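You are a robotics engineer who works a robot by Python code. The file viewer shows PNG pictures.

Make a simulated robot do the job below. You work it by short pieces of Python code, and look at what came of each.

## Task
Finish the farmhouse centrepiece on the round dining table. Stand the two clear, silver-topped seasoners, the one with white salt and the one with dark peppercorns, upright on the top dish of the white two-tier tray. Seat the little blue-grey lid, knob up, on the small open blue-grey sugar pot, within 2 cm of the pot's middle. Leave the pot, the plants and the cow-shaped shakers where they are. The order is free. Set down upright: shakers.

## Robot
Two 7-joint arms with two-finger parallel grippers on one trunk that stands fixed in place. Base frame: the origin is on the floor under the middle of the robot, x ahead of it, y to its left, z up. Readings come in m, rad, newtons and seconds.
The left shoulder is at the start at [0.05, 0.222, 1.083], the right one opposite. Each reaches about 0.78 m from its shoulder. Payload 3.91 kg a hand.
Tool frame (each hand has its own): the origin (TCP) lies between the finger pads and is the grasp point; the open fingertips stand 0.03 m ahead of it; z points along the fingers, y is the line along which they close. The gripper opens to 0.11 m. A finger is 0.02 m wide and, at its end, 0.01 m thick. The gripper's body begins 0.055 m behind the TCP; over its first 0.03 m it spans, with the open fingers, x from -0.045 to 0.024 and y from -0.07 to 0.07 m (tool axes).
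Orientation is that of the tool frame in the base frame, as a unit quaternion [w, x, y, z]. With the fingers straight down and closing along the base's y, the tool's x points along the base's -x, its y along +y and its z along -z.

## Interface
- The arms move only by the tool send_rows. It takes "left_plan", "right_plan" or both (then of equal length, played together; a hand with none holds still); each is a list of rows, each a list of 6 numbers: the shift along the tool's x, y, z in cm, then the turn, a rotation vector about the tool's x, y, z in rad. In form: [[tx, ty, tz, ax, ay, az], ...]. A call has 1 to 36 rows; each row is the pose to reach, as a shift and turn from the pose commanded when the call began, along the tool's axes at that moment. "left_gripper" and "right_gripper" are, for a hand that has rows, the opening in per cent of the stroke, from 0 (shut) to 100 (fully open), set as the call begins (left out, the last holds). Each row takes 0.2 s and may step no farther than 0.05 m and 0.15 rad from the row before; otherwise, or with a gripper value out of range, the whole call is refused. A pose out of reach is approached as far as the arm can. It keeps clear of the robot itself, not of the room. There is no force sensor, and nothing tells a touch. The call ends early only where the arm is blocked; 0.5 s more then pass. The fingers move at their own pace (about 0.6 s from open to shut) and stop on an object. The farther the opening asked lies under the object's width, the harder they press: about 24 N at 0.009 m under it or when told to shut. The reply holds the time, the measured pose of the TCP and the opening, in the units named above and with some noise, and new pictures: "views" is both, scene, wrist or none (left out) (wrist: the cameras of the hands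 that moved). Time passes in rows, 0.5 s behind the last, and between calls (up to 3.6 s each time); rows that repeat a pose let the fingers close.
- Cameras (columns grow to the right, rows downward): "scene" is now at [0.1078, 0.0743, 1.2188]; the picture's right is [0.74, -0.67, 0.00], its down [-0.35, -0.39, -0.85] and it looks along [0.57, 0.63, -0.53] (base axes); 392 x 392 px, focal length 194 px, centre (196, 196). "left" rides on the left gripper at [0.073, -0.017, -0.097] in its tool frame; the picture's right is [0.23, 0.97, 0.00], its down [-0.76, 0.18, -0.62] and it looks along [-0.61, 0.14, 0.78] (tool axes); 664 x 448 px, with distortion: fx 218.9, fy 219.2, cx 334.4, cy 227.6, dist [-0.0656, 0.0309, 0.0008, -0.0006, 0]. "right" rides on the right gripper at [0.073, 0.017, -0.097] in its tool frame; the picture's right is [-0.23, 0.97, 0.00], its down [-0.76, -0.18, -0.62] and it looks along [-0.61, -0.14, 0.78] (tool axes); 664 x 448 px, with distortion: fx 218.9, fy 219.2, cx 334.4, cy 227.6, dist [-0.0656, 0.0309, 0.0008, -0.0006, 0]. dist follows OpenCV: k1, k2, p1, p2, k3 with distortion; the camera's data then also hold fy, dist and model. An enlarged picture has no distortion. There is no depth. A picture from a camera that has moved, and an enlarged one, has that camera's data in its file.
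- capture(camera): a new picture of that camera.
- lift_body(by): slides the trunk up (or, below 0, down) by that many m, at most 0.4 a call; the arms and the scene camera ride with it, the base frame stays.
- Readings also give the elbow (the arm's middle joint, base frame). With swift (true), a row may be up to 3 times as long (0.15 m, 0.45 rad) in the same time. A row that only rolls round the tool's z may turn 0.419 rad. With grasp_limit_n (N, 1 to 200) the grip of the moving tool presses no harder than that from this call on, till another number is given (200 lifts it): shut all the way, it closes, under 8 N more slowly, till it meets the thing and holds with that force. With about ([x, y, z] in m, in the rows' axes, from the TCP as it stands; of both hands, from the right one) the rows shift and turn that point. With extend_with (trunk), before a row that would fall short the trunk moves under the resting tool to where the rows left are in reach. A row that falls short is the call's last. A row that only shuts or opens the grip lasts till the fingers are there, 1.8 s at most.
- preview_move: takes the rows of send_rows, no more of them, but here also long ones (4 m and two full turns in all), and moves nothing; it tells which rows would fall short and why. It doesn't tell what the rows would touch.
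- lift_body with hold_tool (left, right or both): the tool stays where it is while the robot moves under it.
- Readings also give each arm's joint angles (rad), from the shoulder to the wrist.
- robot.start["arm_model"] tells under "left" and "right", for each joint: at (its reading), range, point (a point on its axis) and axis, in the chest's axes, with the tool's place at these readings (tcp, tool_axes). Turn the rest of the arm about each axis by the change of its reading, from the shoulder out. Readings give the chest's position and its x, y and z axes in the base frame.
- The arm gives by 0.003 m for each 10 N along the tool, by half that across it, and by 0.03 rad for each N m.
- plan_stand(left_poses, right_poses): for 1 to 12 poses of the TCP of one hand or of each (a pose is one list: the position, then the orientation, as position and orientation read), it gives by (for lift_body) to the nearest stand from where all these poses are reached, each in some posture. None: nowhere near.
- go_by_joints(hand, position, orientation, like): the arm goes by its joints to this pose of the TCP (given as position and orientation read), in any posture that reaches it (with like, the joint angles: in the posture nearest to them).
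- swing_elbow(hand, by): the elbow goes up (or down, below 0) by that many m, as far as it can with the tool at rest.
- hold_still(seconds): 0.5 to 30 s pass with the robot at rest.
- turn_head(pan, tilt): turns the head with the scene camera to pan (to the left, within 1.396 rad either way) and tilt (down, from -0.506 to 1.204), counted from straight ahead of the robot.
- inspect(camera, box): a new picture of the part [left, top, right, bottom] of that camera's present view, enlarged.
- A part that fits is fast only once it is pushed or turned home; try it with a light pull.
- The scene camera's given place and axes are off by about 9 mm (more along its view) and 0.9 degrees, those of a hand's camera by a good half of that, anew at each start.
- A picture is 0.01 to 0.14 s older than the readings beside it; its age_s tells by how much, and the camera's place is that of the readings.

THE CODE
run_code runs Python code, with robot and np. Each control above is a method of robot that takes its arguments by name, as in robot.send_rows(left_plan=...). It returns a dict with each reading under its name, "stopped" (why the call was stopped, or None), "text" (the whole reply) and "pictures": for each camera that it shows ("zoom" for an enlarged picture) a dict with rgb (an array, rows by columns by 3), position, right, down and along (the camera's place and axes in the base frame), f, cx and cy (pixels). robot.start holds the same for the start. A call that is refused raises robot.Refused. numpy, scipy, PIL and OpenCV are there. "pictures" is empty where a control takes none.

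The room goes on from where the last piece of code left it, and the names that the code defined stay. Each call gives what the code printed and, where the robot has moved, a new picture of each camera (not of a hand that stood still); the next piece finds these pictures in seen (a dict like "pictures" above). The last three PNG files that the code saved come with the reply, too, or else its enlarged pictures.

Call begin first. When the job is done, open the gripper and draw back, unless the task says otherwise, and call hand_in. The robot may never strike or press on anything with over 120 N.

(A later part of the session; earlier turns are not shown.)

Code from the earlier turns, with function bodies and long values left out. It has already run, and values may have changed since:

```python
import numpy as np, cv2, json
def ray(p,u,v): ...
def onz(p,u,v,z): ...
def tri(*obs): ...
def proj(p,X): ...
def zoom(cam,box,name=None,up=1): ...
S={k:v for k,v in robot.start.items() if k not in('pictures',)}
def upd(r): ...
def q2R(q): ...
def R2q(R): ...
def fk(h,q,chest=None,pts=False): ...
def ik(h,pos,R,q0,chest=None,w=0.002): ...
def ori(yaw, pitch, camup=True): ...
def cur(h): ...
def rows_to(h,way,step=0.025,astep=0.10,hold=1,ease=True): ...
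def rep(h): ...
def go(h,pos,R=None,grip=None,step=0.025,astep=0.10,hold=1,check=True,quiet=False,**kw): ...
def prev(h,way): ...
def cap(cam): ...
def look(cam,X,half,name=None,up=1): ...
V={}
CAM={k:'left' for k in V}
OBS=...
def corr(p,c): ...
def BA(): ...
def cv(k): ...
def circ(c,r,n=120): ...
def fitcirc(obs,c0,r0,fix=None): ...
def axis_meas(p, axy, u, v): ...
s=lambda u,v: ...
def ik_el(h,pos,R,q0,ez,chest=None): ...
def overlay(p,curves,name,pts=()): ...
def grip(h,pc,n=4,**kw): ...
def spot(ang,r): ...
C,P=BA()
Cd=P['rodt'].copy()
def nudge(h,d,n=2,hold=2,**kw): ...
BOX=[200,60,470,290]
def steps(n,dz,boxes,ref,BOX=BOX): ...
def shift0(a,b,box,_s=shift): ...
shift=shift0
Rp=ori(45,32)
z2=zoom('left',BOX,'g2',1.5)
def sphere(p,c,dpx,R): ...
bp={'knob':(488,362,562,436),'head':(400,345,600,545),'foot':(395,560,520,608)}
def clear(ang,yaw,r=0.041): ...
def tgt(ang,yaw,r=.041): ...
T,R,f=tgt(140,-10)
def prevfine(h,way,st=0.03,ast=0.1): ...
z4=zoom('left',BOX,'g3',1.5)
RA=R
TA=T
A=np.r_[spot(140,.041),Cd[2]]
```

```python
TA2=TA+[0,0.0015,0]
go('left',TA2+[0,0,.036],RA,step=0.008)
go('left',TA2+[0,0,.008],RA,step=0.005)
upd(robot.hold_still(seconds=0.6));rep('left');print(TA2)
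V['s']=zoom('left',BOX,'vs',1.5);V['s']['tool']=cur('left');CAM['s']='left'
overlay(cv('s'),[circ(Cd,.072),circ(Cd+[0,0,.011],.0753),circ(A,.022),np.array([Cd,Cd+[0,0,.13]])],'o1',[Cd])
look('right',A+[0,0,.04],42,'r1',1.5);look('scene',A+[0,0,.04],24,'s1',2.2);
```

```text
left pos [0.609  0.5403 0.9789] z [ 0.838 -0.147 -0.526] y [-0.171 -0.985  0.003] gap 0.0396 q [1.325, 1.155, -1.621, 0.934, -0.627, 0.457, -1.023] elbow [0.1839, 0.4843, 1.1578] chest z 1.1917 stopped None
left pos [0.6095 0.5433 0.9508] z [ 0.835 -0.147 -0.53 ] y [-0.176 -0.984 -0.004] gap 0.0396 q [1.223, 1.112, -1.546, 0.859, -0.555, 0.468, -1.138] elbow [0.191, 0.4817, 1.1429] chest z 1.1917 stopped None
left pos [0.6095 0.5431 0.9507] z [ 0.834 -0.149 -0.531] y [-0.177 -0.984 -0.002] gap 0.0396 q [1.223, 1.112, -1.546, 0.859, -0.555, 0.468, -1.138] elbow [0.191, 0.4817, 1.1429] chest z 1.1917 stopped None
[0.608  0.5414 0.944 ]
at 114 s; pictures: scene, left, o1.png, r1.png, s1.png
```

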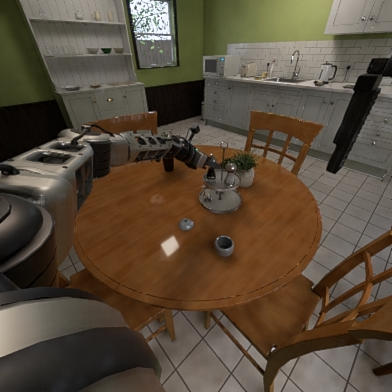

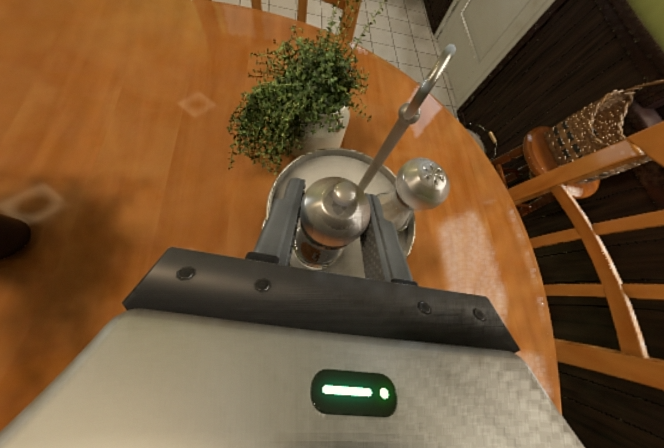

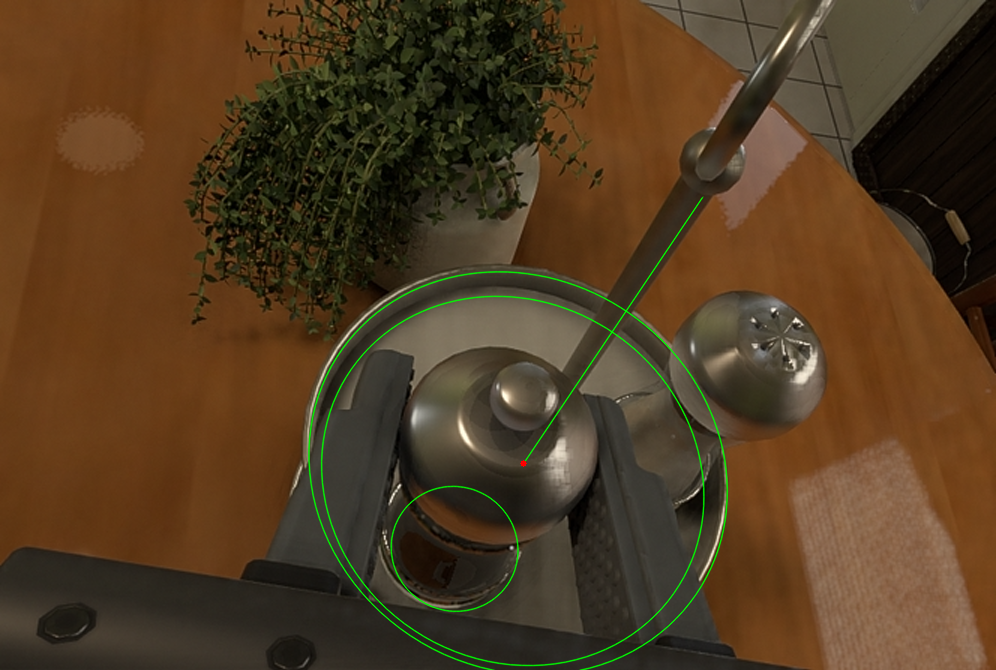

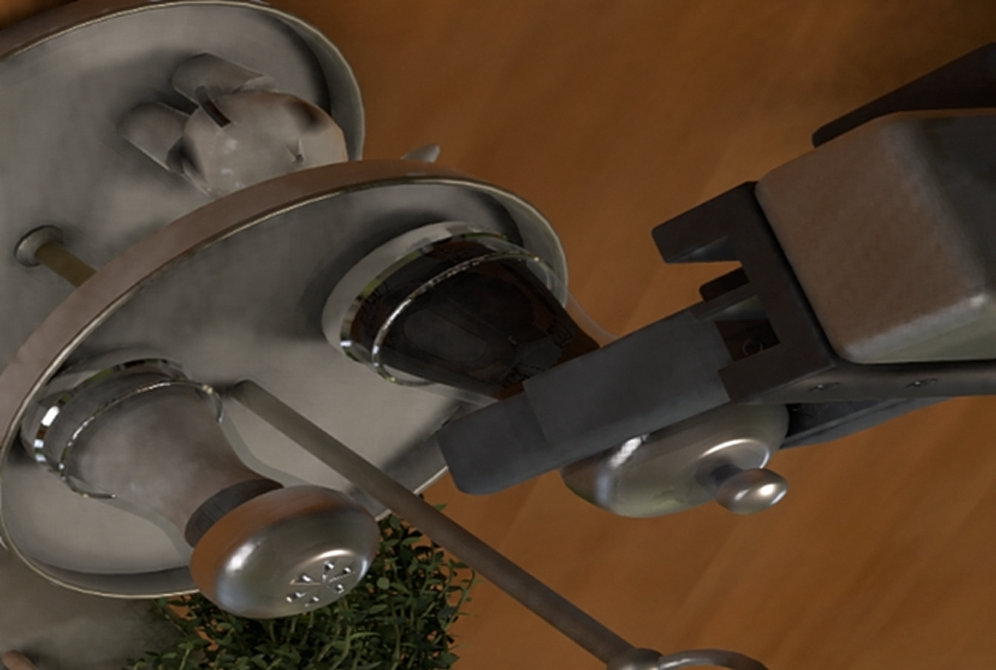

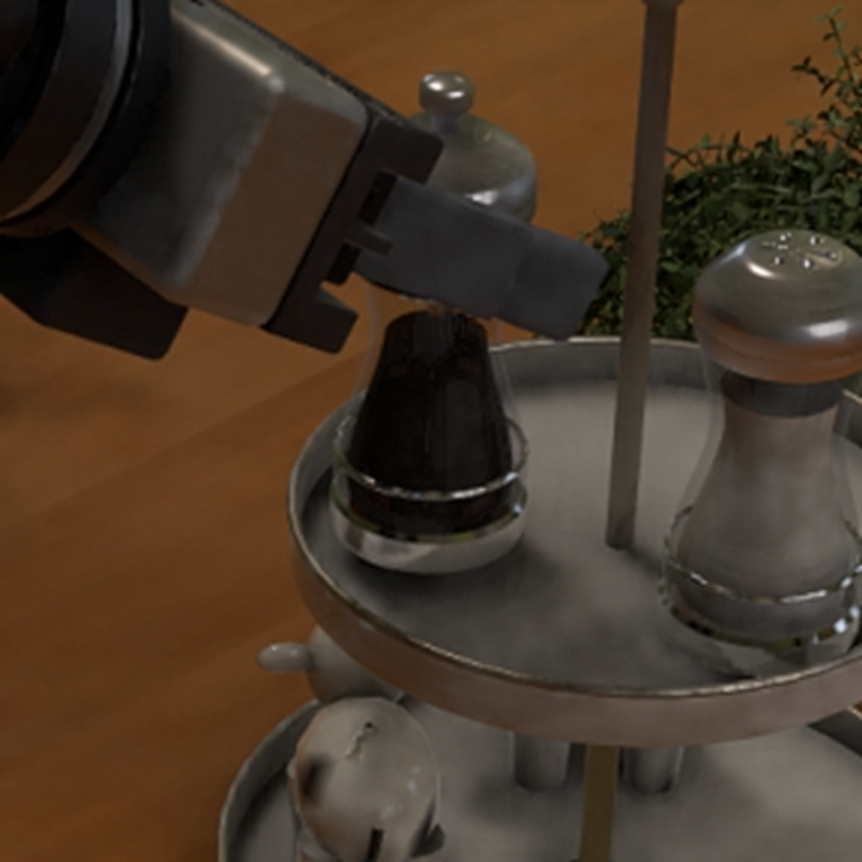

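```python
nudge('left',[0,0,-0.003]);rep('left')
ref=zoom('left',BOX,'ref',1.5)
bq={'knob':(488,362,562,436),'foot':(395,560,520,608),'ring':(675,120,760,200),'saltstar':(745,300,820,380),'plant':(300,80,500,200)}
z=steps(5,-0.001,bq,ref)
look('scene',A+[0,0,.04],24,'s1',2.2);
```

```text
left pos [0.6083 0.5433 0.949 ] z [ 0.834 -0.149 -0.531] y [-0.177 -0.984 -0.002] gap 0.0396 q [1.213, 1.105, -1.538, 0.848, -0.546, 0.468, -1.148] elbow [0.191, 0.4783, 1.1398] chest z 1.1917 stopped None
[0.6085 0.5433 0.9487] pitch 32.09 gap 0.0396 {'knob': [-0.1, -0.1], 'foot': [0.1, 0.0], 'ring': [1.1, -0.8], 'saltstar': [1.2, -0.3], 'plant': [0.1, -0.3]} None
[0.6086 0.543  0.9475] pitch 32.09 gap 0.0396 {'knob': [-0.1, -0.1], 'foot': [0.1, 0.0], 'ring': [2.9, -3.2], 'saltstar': [2.8, -1.1], 'plant': [-0.0, -1.3]} None
[0.6102 0.5435 0.9466] pitch 32.0 gap 0.0396 {'knob': [-0.1, -0.0], 'foot': [0.1, -0.1], 'ring': [10.0, -11.6], 'saltstar': [7.9, -4.5], 'plant': [0.2, -4.7]} None
[0.6089 0.543  0.9456] pitch 32.09 gap 0.0396 {'knob': [-0.1, -0.0], 'foot': [0.1, 0.0], 'ring': [6.8, -18.1], 'saltstar': [6.1, -8.0], 'plant': [-1.5, -7.2]} None
[0.6086 0.5435 0.9435] pitch 32.0 gap 0.0396 {'knob': [-0.1, -0.1], 'foot': [0.2, -0.1], 'ring': [12.4, -22.6], 'saltstar': [10.6, -10.1], 'plant': [-0.6, -9.0]} None
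at 119 s; pictures: scene, left, ref.png, step.png, s1.png
```

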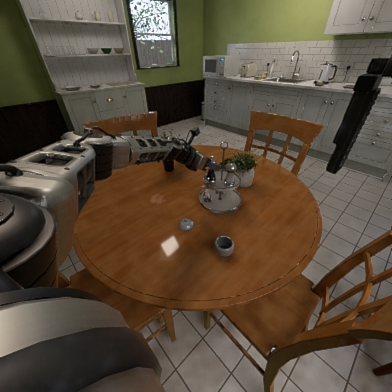

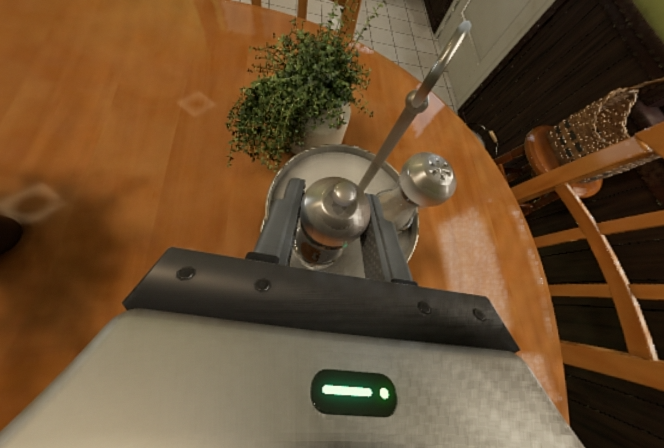

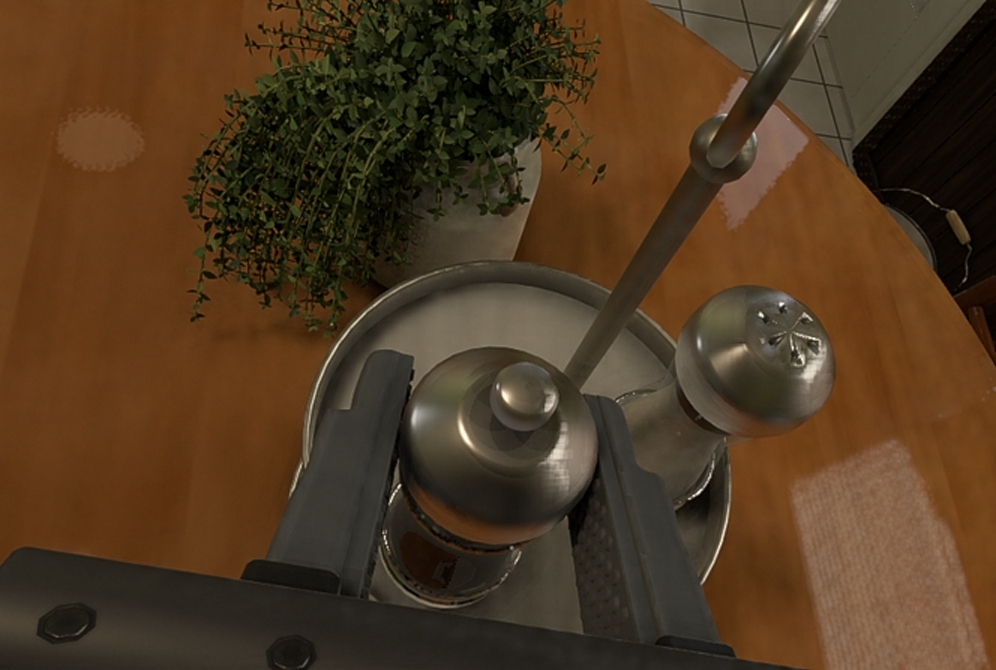

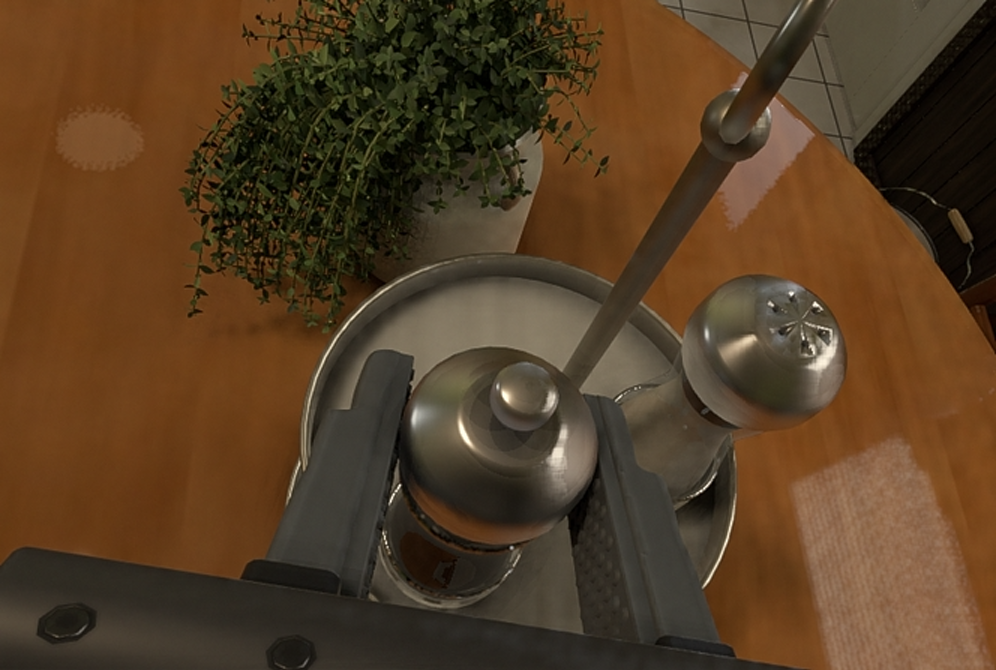

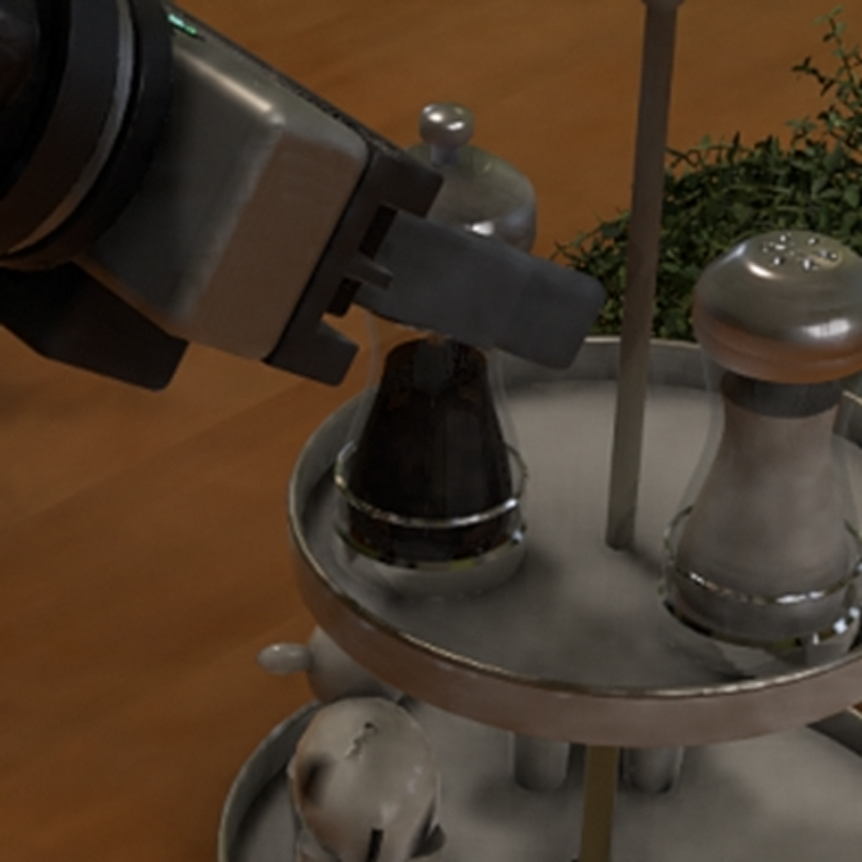

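```python
ref=z
bq={'knob':(488,362,562,436),'foot':(395,560,520,608),'ring':(690,95,775,175),'saltstar':(760,285,835,365),'plant':(300,80,500,200)}
z=steps(2,-0.001,bq,ref)
```

```text
[0.6086 0.5435 0.9435] pitch 31.99 gap 0.0396 {'knob': [-0.0, 0.0], 'foot': [-0.1, -0.1], 'ring': [-0.0, -0.1], 'saltstar': [0.0, -0.1], 'plant': [0.0, -0.1]} None
[0.6084 0.5437 0.9434] pitch 31.99 gap 0.0396 {'knob': [-0.0, -0.1], 'foot': [-0.0, -0.1], 'ring': [1.8, -0.9], 'saltstar': [0.3, -0.1], 'plant': [0.3, 0.2]} None
at 121 s; pictures: scene, step.png
```

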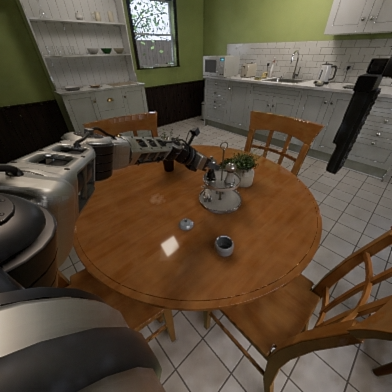

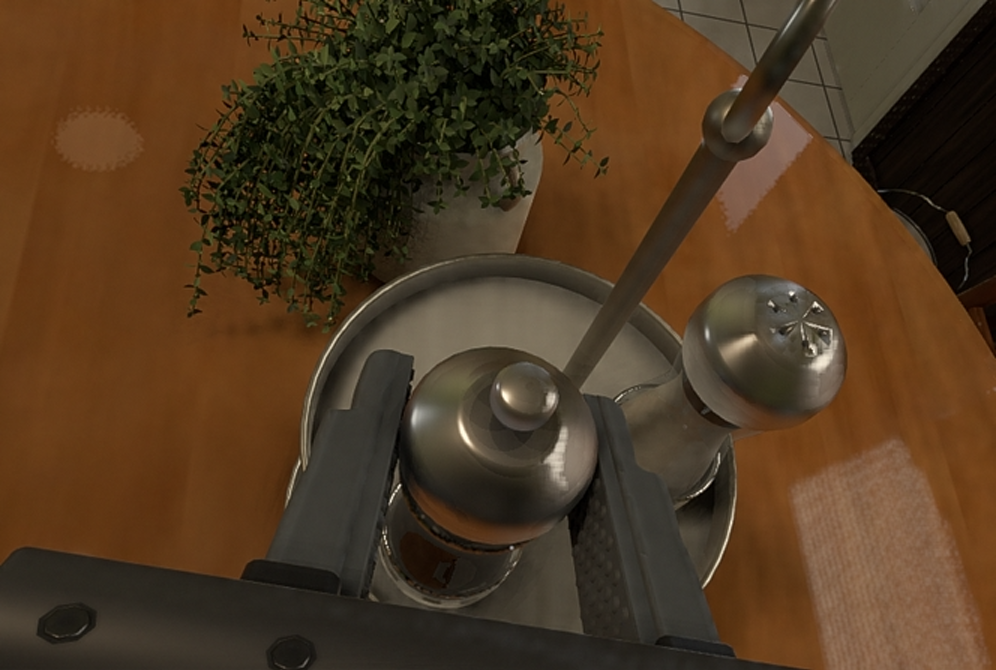

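```python
nudge('left',[0,0,0.001]);rep('left')
grip('left',43,3);grip('left',52,3)
z2=zoom('left',BOX,'step',1.5)
print({k:shift(z['rgb'],z2['rgb'],b).tolist() for k,b in bq.items()})
look('scene',A+[0,0,.04],24,'s1',2.2);
```

```text
left pos [0.6084 0.5436 0.9434] z [ 0.835 -0.15  -0.53 ] y [-0.177 -0.984 -0.   ] gap 0.0396 q [1.192, 1.098, -1.52, 0.836, -0.532, 0.469, -1.171] elbow [0.196, 0.4773, 1.1333] chest z 1.1917 stopped None
left pos [0.608  0.5428 0.943 ] z [ 0.835 -0.15  -0.53 ] y [-0.177 -0.984 -0.   ] gap 0.0476 q [1.189, 1.098, -1.518, 0.836, -0.531, 0.468, -1.173] elbow [0.196, 0.4773, 1.1333] chest z 1.1917 stopped None
left pos [0.608  0.5427 0.9431] z [ 0.836 -0.15  -0.528] y [-0.177 -0.984 -0.001] gap 0.0577 q [1.189, 1.098, -1.518, 0.836, -0.531, 0.468, -1.173] elbow [0.196, 0.4773, 1.1333] chest z 1.1917 stopped None
{'knob': [-0.4, -2.7], 'foot': [0.2, -0.6], 'ring': [2.5, -6.4], 'saltstar': [2.3, -2.9], 'plant': [-0.3, -2.6]}
at 124 s; pictures: scene, left, step.png, s1.png
```

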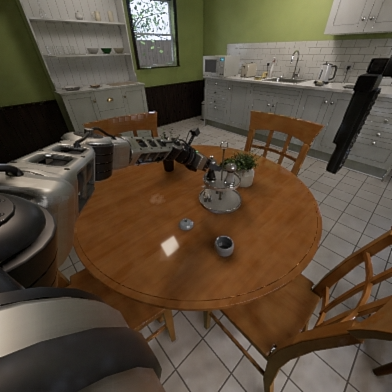

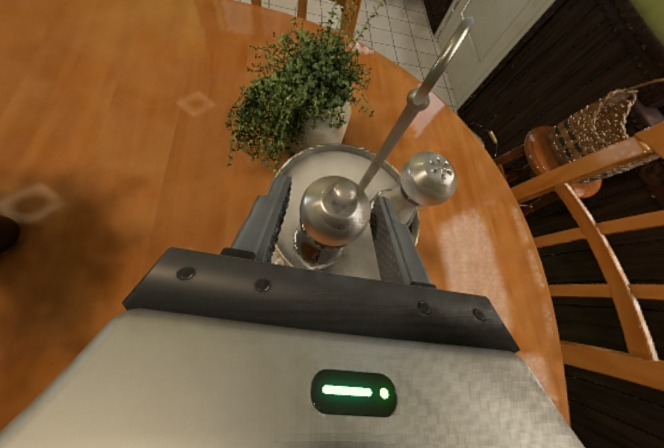

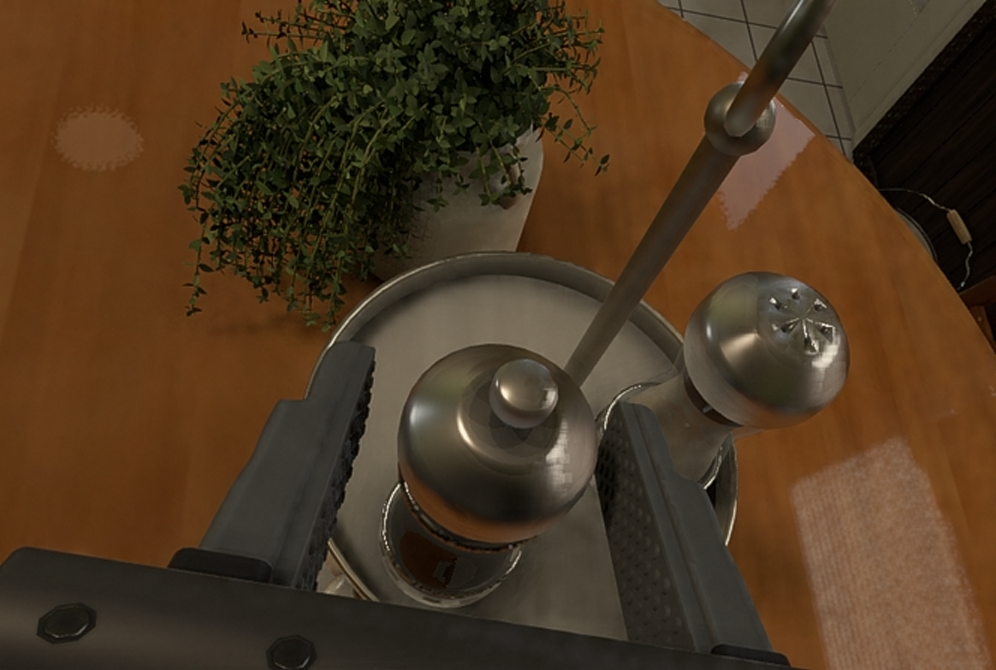

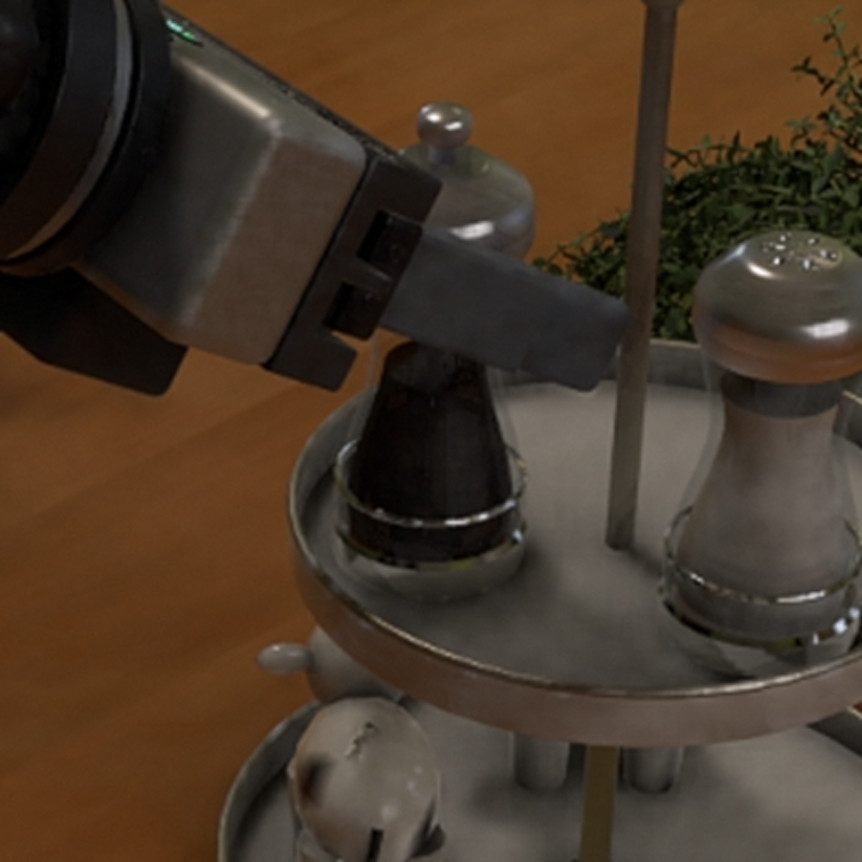

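```python
p,R=cur('left')
go('left',p-0.09*RA[:,2],RA,step=0.01)
RL=ori(50,90);lid=P['knob'].copy();print(lid)
print(prevfine('left',[([0.45,0.53,0.98],ori(0,55)),([lid[0],lid[1],0.93],ori(10,90)),([lid[0],lid[1],0.90],RL),([lid[0],lid[1],0.81],RL),([lid[0],lid[1],0.90],RL),([.45,.324,0.90],RL),([.45,.324,0.85],RL)]))
go('left',np.array([0.45,0.53,0.98]),ori(0,55),step=0.02)
```

```text
left pos [0.5342 0.5558 0.9917] z [ 0.832 -0.145 -0.536] y [-0.175 -0.985 -0.005] gap 0.0577 q [1.299, 1.435, -1.597, 1.26, -0.712, 0.419, -0.96] elbow [0.1066, 0.5157, 1.1717] chest z 1.1917 stopped None
[0.4371 0.4984 0.7918]
(33, 'every row is in reach')
left pos [0.4495 0.5289 0.9804] z [ 0.574  0.003 -0.819] y [ 0.01  -1.     0.003] gap 0.0577 q [1.436, 1.614, -1.628, 1.653, -1.611, 0.768, 0.063] elbow [0.0579, 0.5174, 1.1898] chest z 1.1917 stopped None
at 128 s; pictures: scene, left
```

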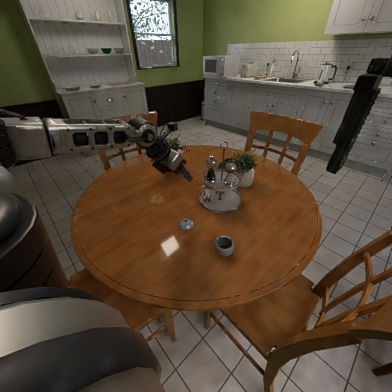

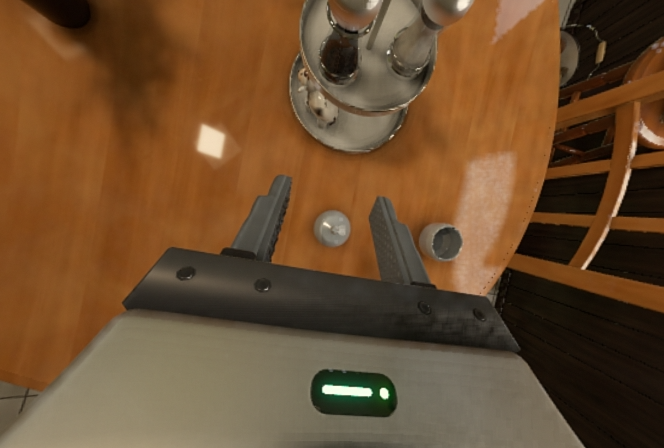

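```python
pot=P['pot'].copy()
go('left',np.array([0.43,0.45,0.93]),ori(30,90),step=0.025)
go('left',np.array([pot[0],pot[1],0.875]),RL,step=0.02)
upd(robot.hold_still(seconds=0.8));rep('left')
V['t']=look('left',pot,75,'vt',1.5);CAM['t']='left'
go('left',np.array([lid[0],lid[1],0.875]),RL,step=0.025,grip=35)
go('left',np.array([lid[0],lid[1],0.84]),RL,step=0.008)
upd(robot.hold_still(seconds=0.8));rep('left')
V['u']=look('left',lid,75,'vu',1.5);CAM['u']='left'
look('scene',lid+[0,0,.01],16,'s1',2.2);
```

```text
left pos [0.4293 0.4512 0.9291] z [-0.002  0.001 -1.   ] y [ 0.495 -0.869 -0.002] gap 0.0577 q [1.414, 1.286, -1.613, 1.536, -1.611, 1.379, 0.771] elbow [0.1508, 0.4995, 1.1727] chest z 1.1917 stopped None
left pos [0.4515 0.3223 0.8761] z [ 0.004  0.002 -1.   ] y [ 0.764 -0.645  0.002] gap 0.0577 q [1.353, 1.03, -1.684, 1.628, -1.709, 1.278, 1.496] elbow [0.2136, 0.4684, 1.1493] chest z 1.1911 stopped None
left pos [0.4514 0.3226 0.8763] z [ 0.004  0.002 -1.   ] y [ 0.764 -0.645  0.002] gap 0.0577 q [1.353, 1.031, -1.684, 1.628, -1.709, 1.278, 1.496] elbow [0.2136, 0.4684, 1.1493] chest z 1.1911 stopped None
left pos [0.4348 0.5005 0.8752] z [ 0.005 -0.002 -1.   ] y [ 0.77  -0.639  0.005] gap 0.0382 q [1.342, 1.236, -1.691, 1.295, -1.55, 1.223, 0.937] elbow [0.1614, 0.4978, 1.1631] chest z 1.1908 stopped None
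left pos [0.4372 0.4973 0.838 ] z [-0.004 -0.006 -1.   ] y [ 0.764 -0.645  0.001] gap 0.0382 q [1.264, 1.173, -1.7, 1.211, -1.527, 1.147, 0.902] elbow [0.1767, 0.4898, 1.1467] chest z 1.1908 stopped None
left pos [0.4373 0.4972 0.8381] z [-0.004 -0.006 -1.   ] y [ 0.764 -0.645  0.001] gap 0.0382 q [1.264, 1.175, -1.7, 1.211, -1.529, 1.147, 0.904] elbow [0.1767, 0.4898, 1.1467] chest z 1.1908 stopped None
at 139 s; pictures: scene, left, vt.png, vu.png, s1.png
```

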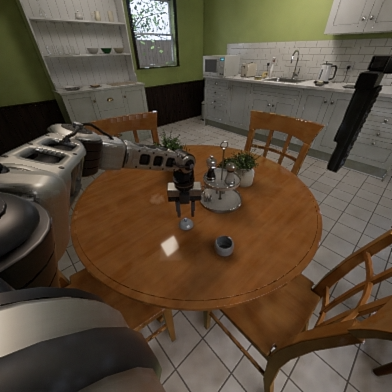

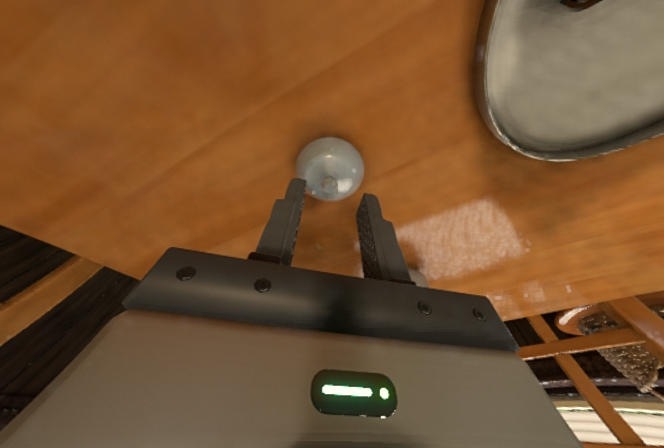

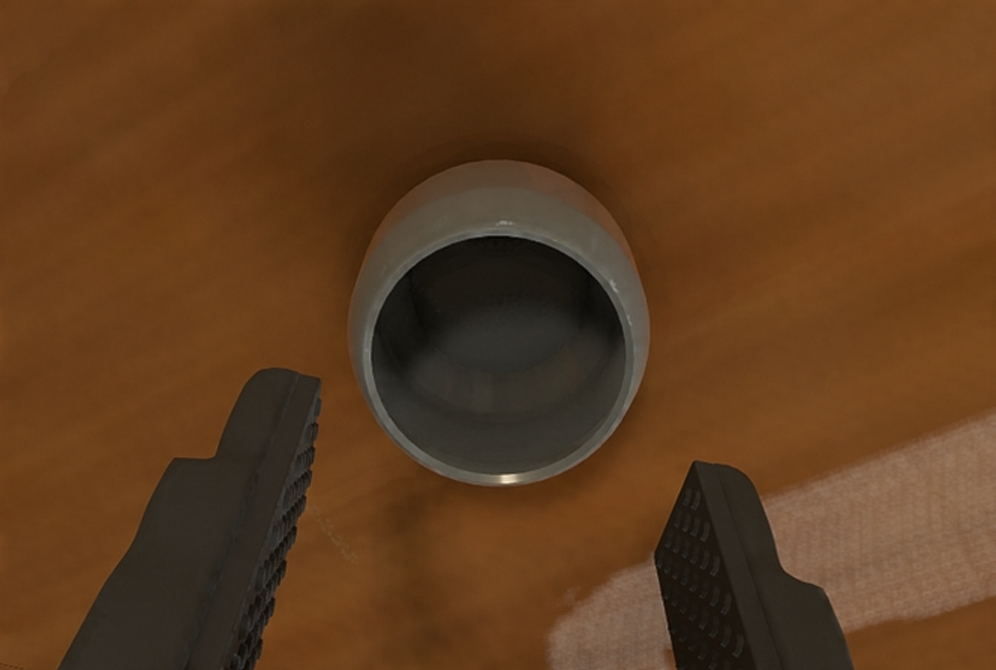

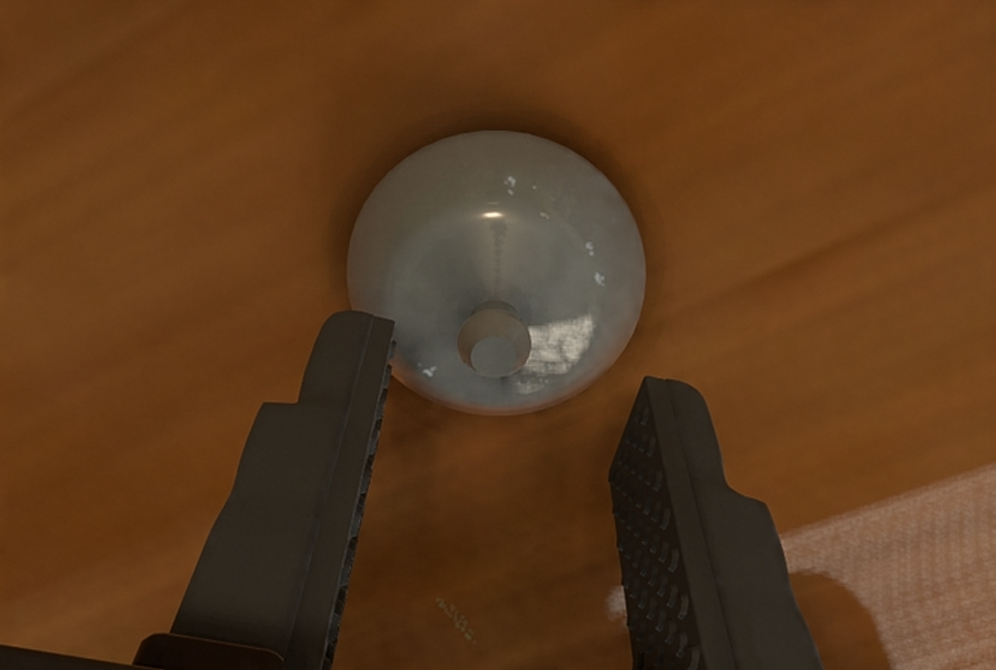

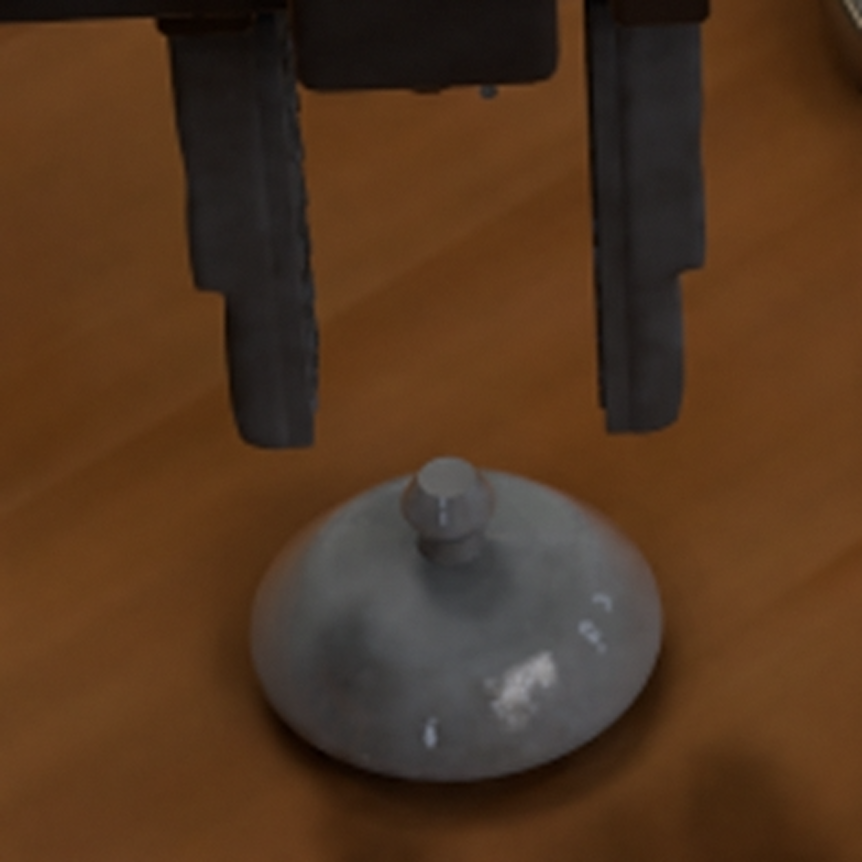

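```python
OBS['knob']['u']=(493.5,357)
C,P=BA()
p0,R0=cur('left')
print('knob',onz(cv('u'),493.5,357,P['knob'][2]))
print('lid rim',fitcirc([(cv('u'),[(347,275),(646,272),(497,130),(500,416),(390,172),(604,172),(600,378)]),(cv('g'),[(510,675),(630,677),(572,732)]),(cv('i'),[(682,240),(780,332),(845,270),(735,172)])],[.436,.498,.76],.03))
print('pot inner',fitcirc([(cv('t'),[(371,355),(626,352),(500,236),(503,473),(410,270),(590,272),(410,440),(592,437)]),(cv('c'),[(273,377),(398,410),(325,332),(349,455)]),(cv('S0'),[(589,808),(712,822),(646,772),(655,857)])],[.449,.322,.805],.03))
sc=corr(look('scene',lid+[0,0,.01],16,'s1',2.2),C['scene'])
g=S['left_finger_gap']/2
tips=p0+np.array([[-.01,-g,.03],[-.01,g,.03]])@R0.T
print(proj(sc,tips),proj(sc,P['knob']))
for nm,uv in dict(top=(446,477),wideL=(402,508),wideR=(495,501),neckL=(420,535),footL=(417,545),footR=(487,541),rimL=(251,637),rimR=(662,620)).items(): print(nm,axis_meas(sc,onz(sc,446,477,P['knob'][2])[:2],*uv))
```

```text
salt b [1.3916 0.6666]
salt h [ 3.2045 -0.4069]
knob b [0.9225 1.5563]
knob h [ 2.1196 -1.3068]
rodb a [-0.4733  1.9078]
ring l [-0.2785  3.6155]
rms 0.9180451168542537
left [ 0.0003 -0.0007 -0.0047 -0.0013  0.0062 -0.0039] [0.0005 0.0005 0.0011 0.0016 0.0015 0.0027]
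right [ 0.0052 -0.0013 -0.0017  0.0003  0.0028 -0.0005] [0.0021 0.0023 0.0022 0.0028 0.0041 0.0032]
scene [-0.0007  0.0049  0.0243 -0.004   0.0008  0.0218] [0.0038 0.0046 0.004  0.0067 0.0055 0.0057]
salt [0.3219 0.493  0.8502] [0.0005 0.0005 0.001 ]
knob [0.4367 0.4981 0.7928] [0.0004 0.0004 0.0005]
pep [0.4403 0.631  0.8659] [0.0009 0.0014 0.0016]
pot [0.4499 0.3235 0.8026] [0.0008 0.0007 0.0015]
rodb [0.6488 0.5127 0.7639] [0.0017 0.0008 0.0017]
rodt [0.6486 0.5119 0.8641] [0.0014 0.0008 0.0013]
ring [0.6487 0.5109 0.9975] [0.0006 0.0005 0.0008]
knob [0.4367 0.498  0.7928]
lid rim (array([0.4368, 0.4977, 0.7652, 0.0292]), np.float64(0.0003191256956828658))
pot inner (array([0.4505, 0.3222, 0.8036, 0.0245]), np.float64(0.0006325725614132605))
[[307.244  454.4971]
 [590.7315 441.1174]] [[446.3992 476.2285]]
top (0.0, 0.7928)
wideL (0.0064, 0.7876)
wideR (0.0065, 0.7876)
neckL (0.0042, 0.7821)
footL (0.0047, 0.7802)
footR (0.0051, 0.7799)
rimL (0.0289, 0.7662)
rimR (0.0291, 0.7632)
at 139 s; pictures: s1.png
```

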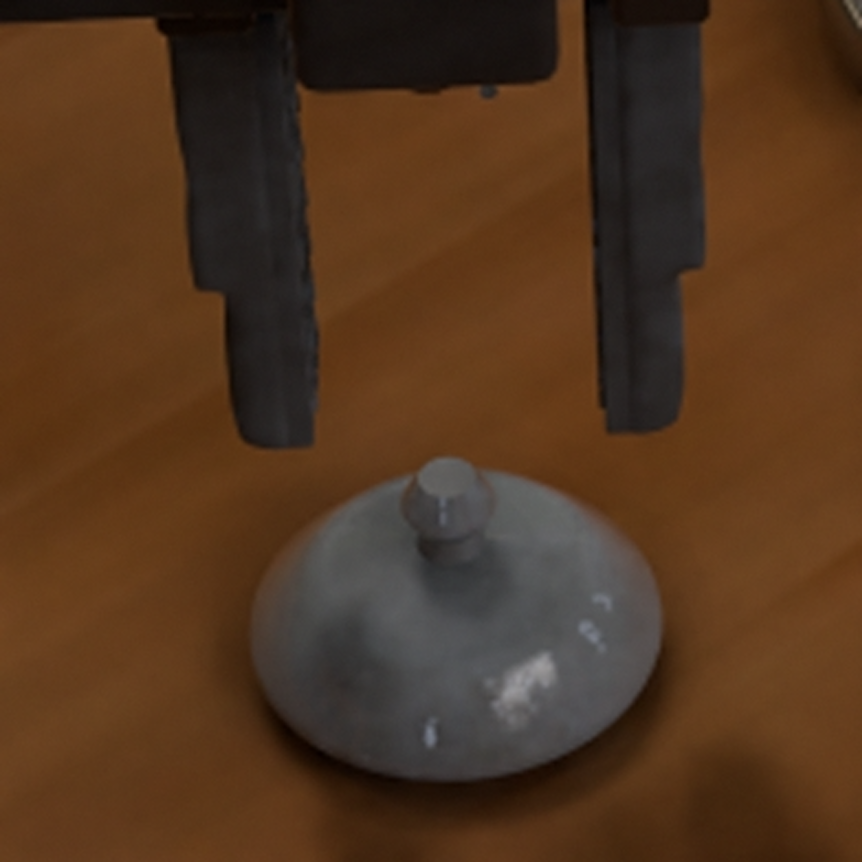

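```python
GL=np.array([0.4367,0.498,0.8115])-0.0016*RL[:,1]
go('left',GL+[0,0,.008],RL,step=0.005,hold=2)
p,R=cur('left');nudge('left',GL-p,n=4,hold=3);rep('left');print(GL)
V['v']=look('left',lid,75,'vv',1.5);CAM['v']='left'
look('scene',lid+[0,0,.01],16,'s1',2.2);
```

```text
left pos [0.4362 0.499  0.8194] z [-0.003  0.001 -1.   ] y [ 0.763 -0.647 -0.003] gap 0.0382 q [1.223, 1.152, -1.707, 1.185, -1.532, 1.098, 0.902] elbow [0.1822, 0.485, 1.1401] chest z 1.1908 stopped None
left pos [0.4346 0.4986 0.8115] z [-0.003  0.001 -1.   ] y [ 0.763 -0.647 -0.003] gap 0.0382 q [1.204, 1.145, -1.709, 1.175, -1.529, 1.079, 0.899] elbow [0.1788, 0.4878, 1.1367] chest z 1.1908 stopped None
[0.4355 0.499  0.8115]
at 142 s; pictures: scene, left, vv.png, s1.png
```

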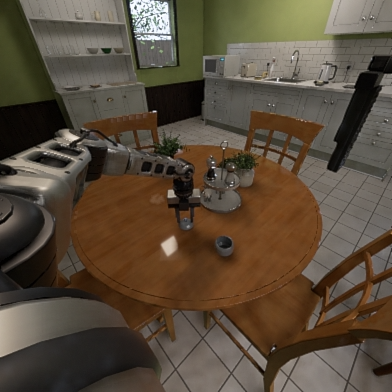

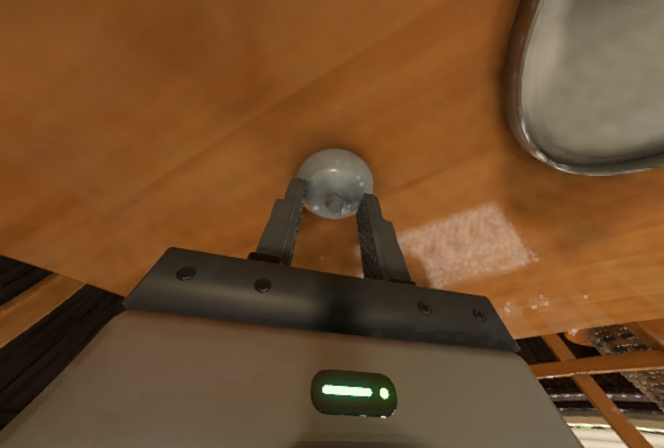

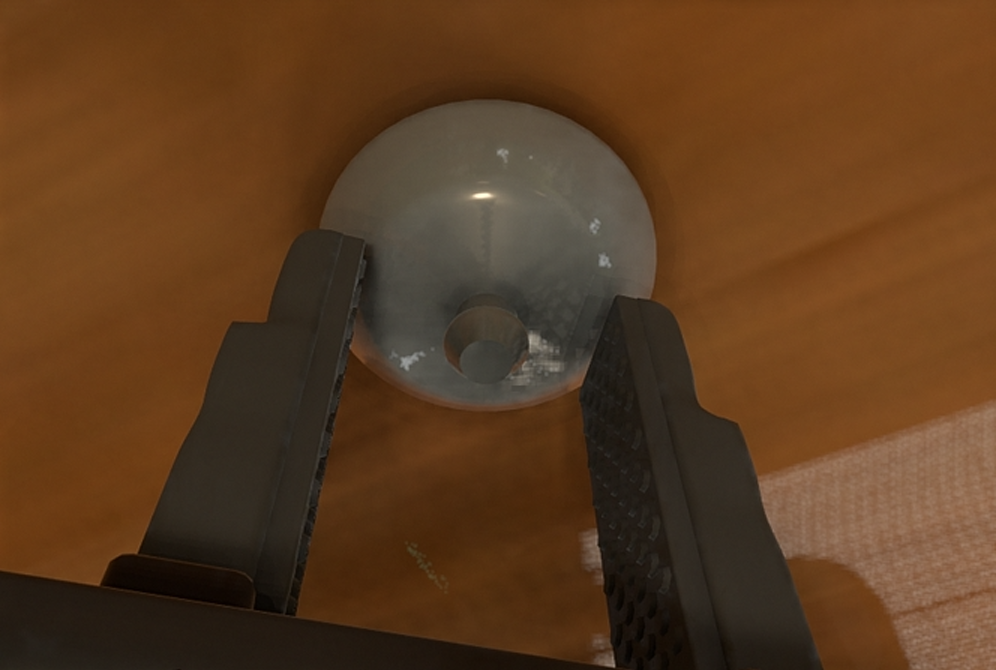

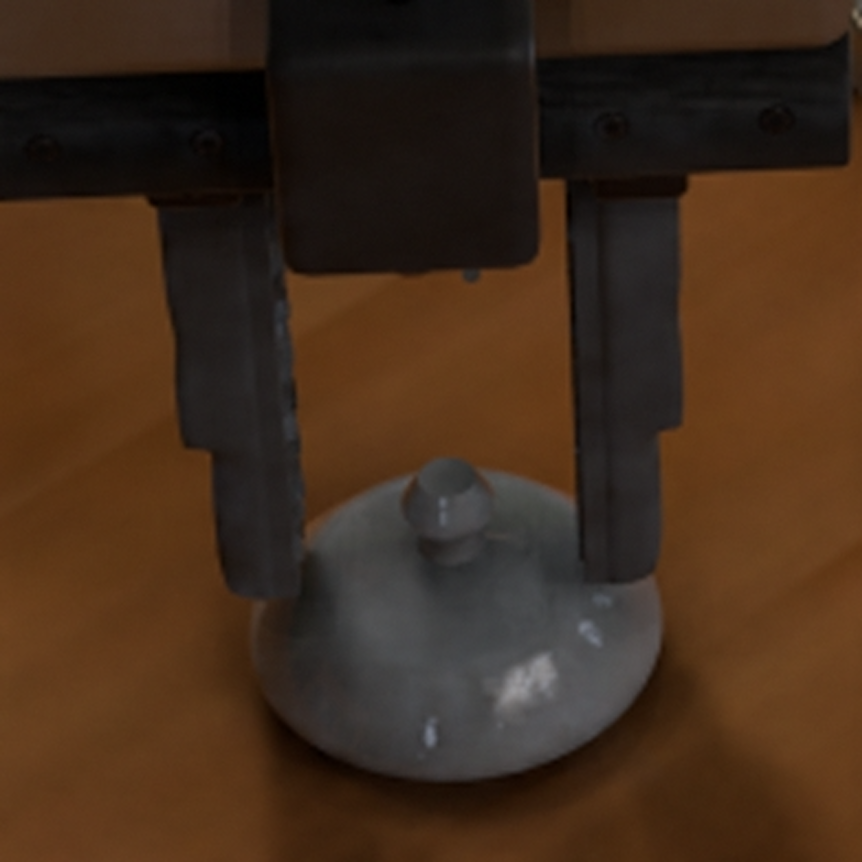

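```python
grip('left',20,3)
grip('left',0,10,grasp_limit_n=12)
upd(robot.hold_still(seconds=1.0));rep('left')
LB=[240,120,430,270]
l1=zoom('left',LB,'l1',1.5);GP3=cur('left')
nudge('left',[0,0,.006],n=4,hold=3);rep('left')
l2=zoom('left',LB,'l2',1.5)
look('scene',lid+[0,0,.01],16,'s1',2.2);
```

```text
left pos [0.4346 0.4985 0.8115] z [-0.003  0.001 -1.   ] y [ 0.763 -0.647 -0.003] gap 0.0218 q [1.204, 1.145, -1.709, 1.175, -1.531, 1.079, 0.899] elbow [0.1806, 0.4854, 1.1377] chest z 1.1908 stopped None
left pos [0.4346 0.4985 0.8115] z [-0.003  0.001 -1.   ] y [ 0.763 -0.647 -0.003] gap 0.0108 q [1.204, 1.145, -1.709, 1.175, -1.531, 1.079, 0.899] elbow [0.1806, 0.4854, 1.1377] chest z 1.1908 stopped None
left pos [0.4346 0.4985 0.8115] z [-0.003  0.001 -1.   ] y [ 0.763 -0.647 -0.003] gap 0.0108 q [1.204, 1.145, -1.709, 1.175, -1.531, 1.079, 0.899] elbow [0.1806, 0.4854, 1.1377] chest z 1.1908 stopped None
left pos [0.435  0.4994 0.8175] z [-0.003  0.001 -1.   ] y [ 0.763 -0.647 -0.003] gap 0.0108 q [1.216, 1.155, -1.705, 1.187, -1.534, 1.093, 0.902] elbow [0.1798, 0.4868, 1.1401] chest z 1.1908 stopped None
at 149 s; pictures: scene, left, l1.png, l2.png, s1.png
```

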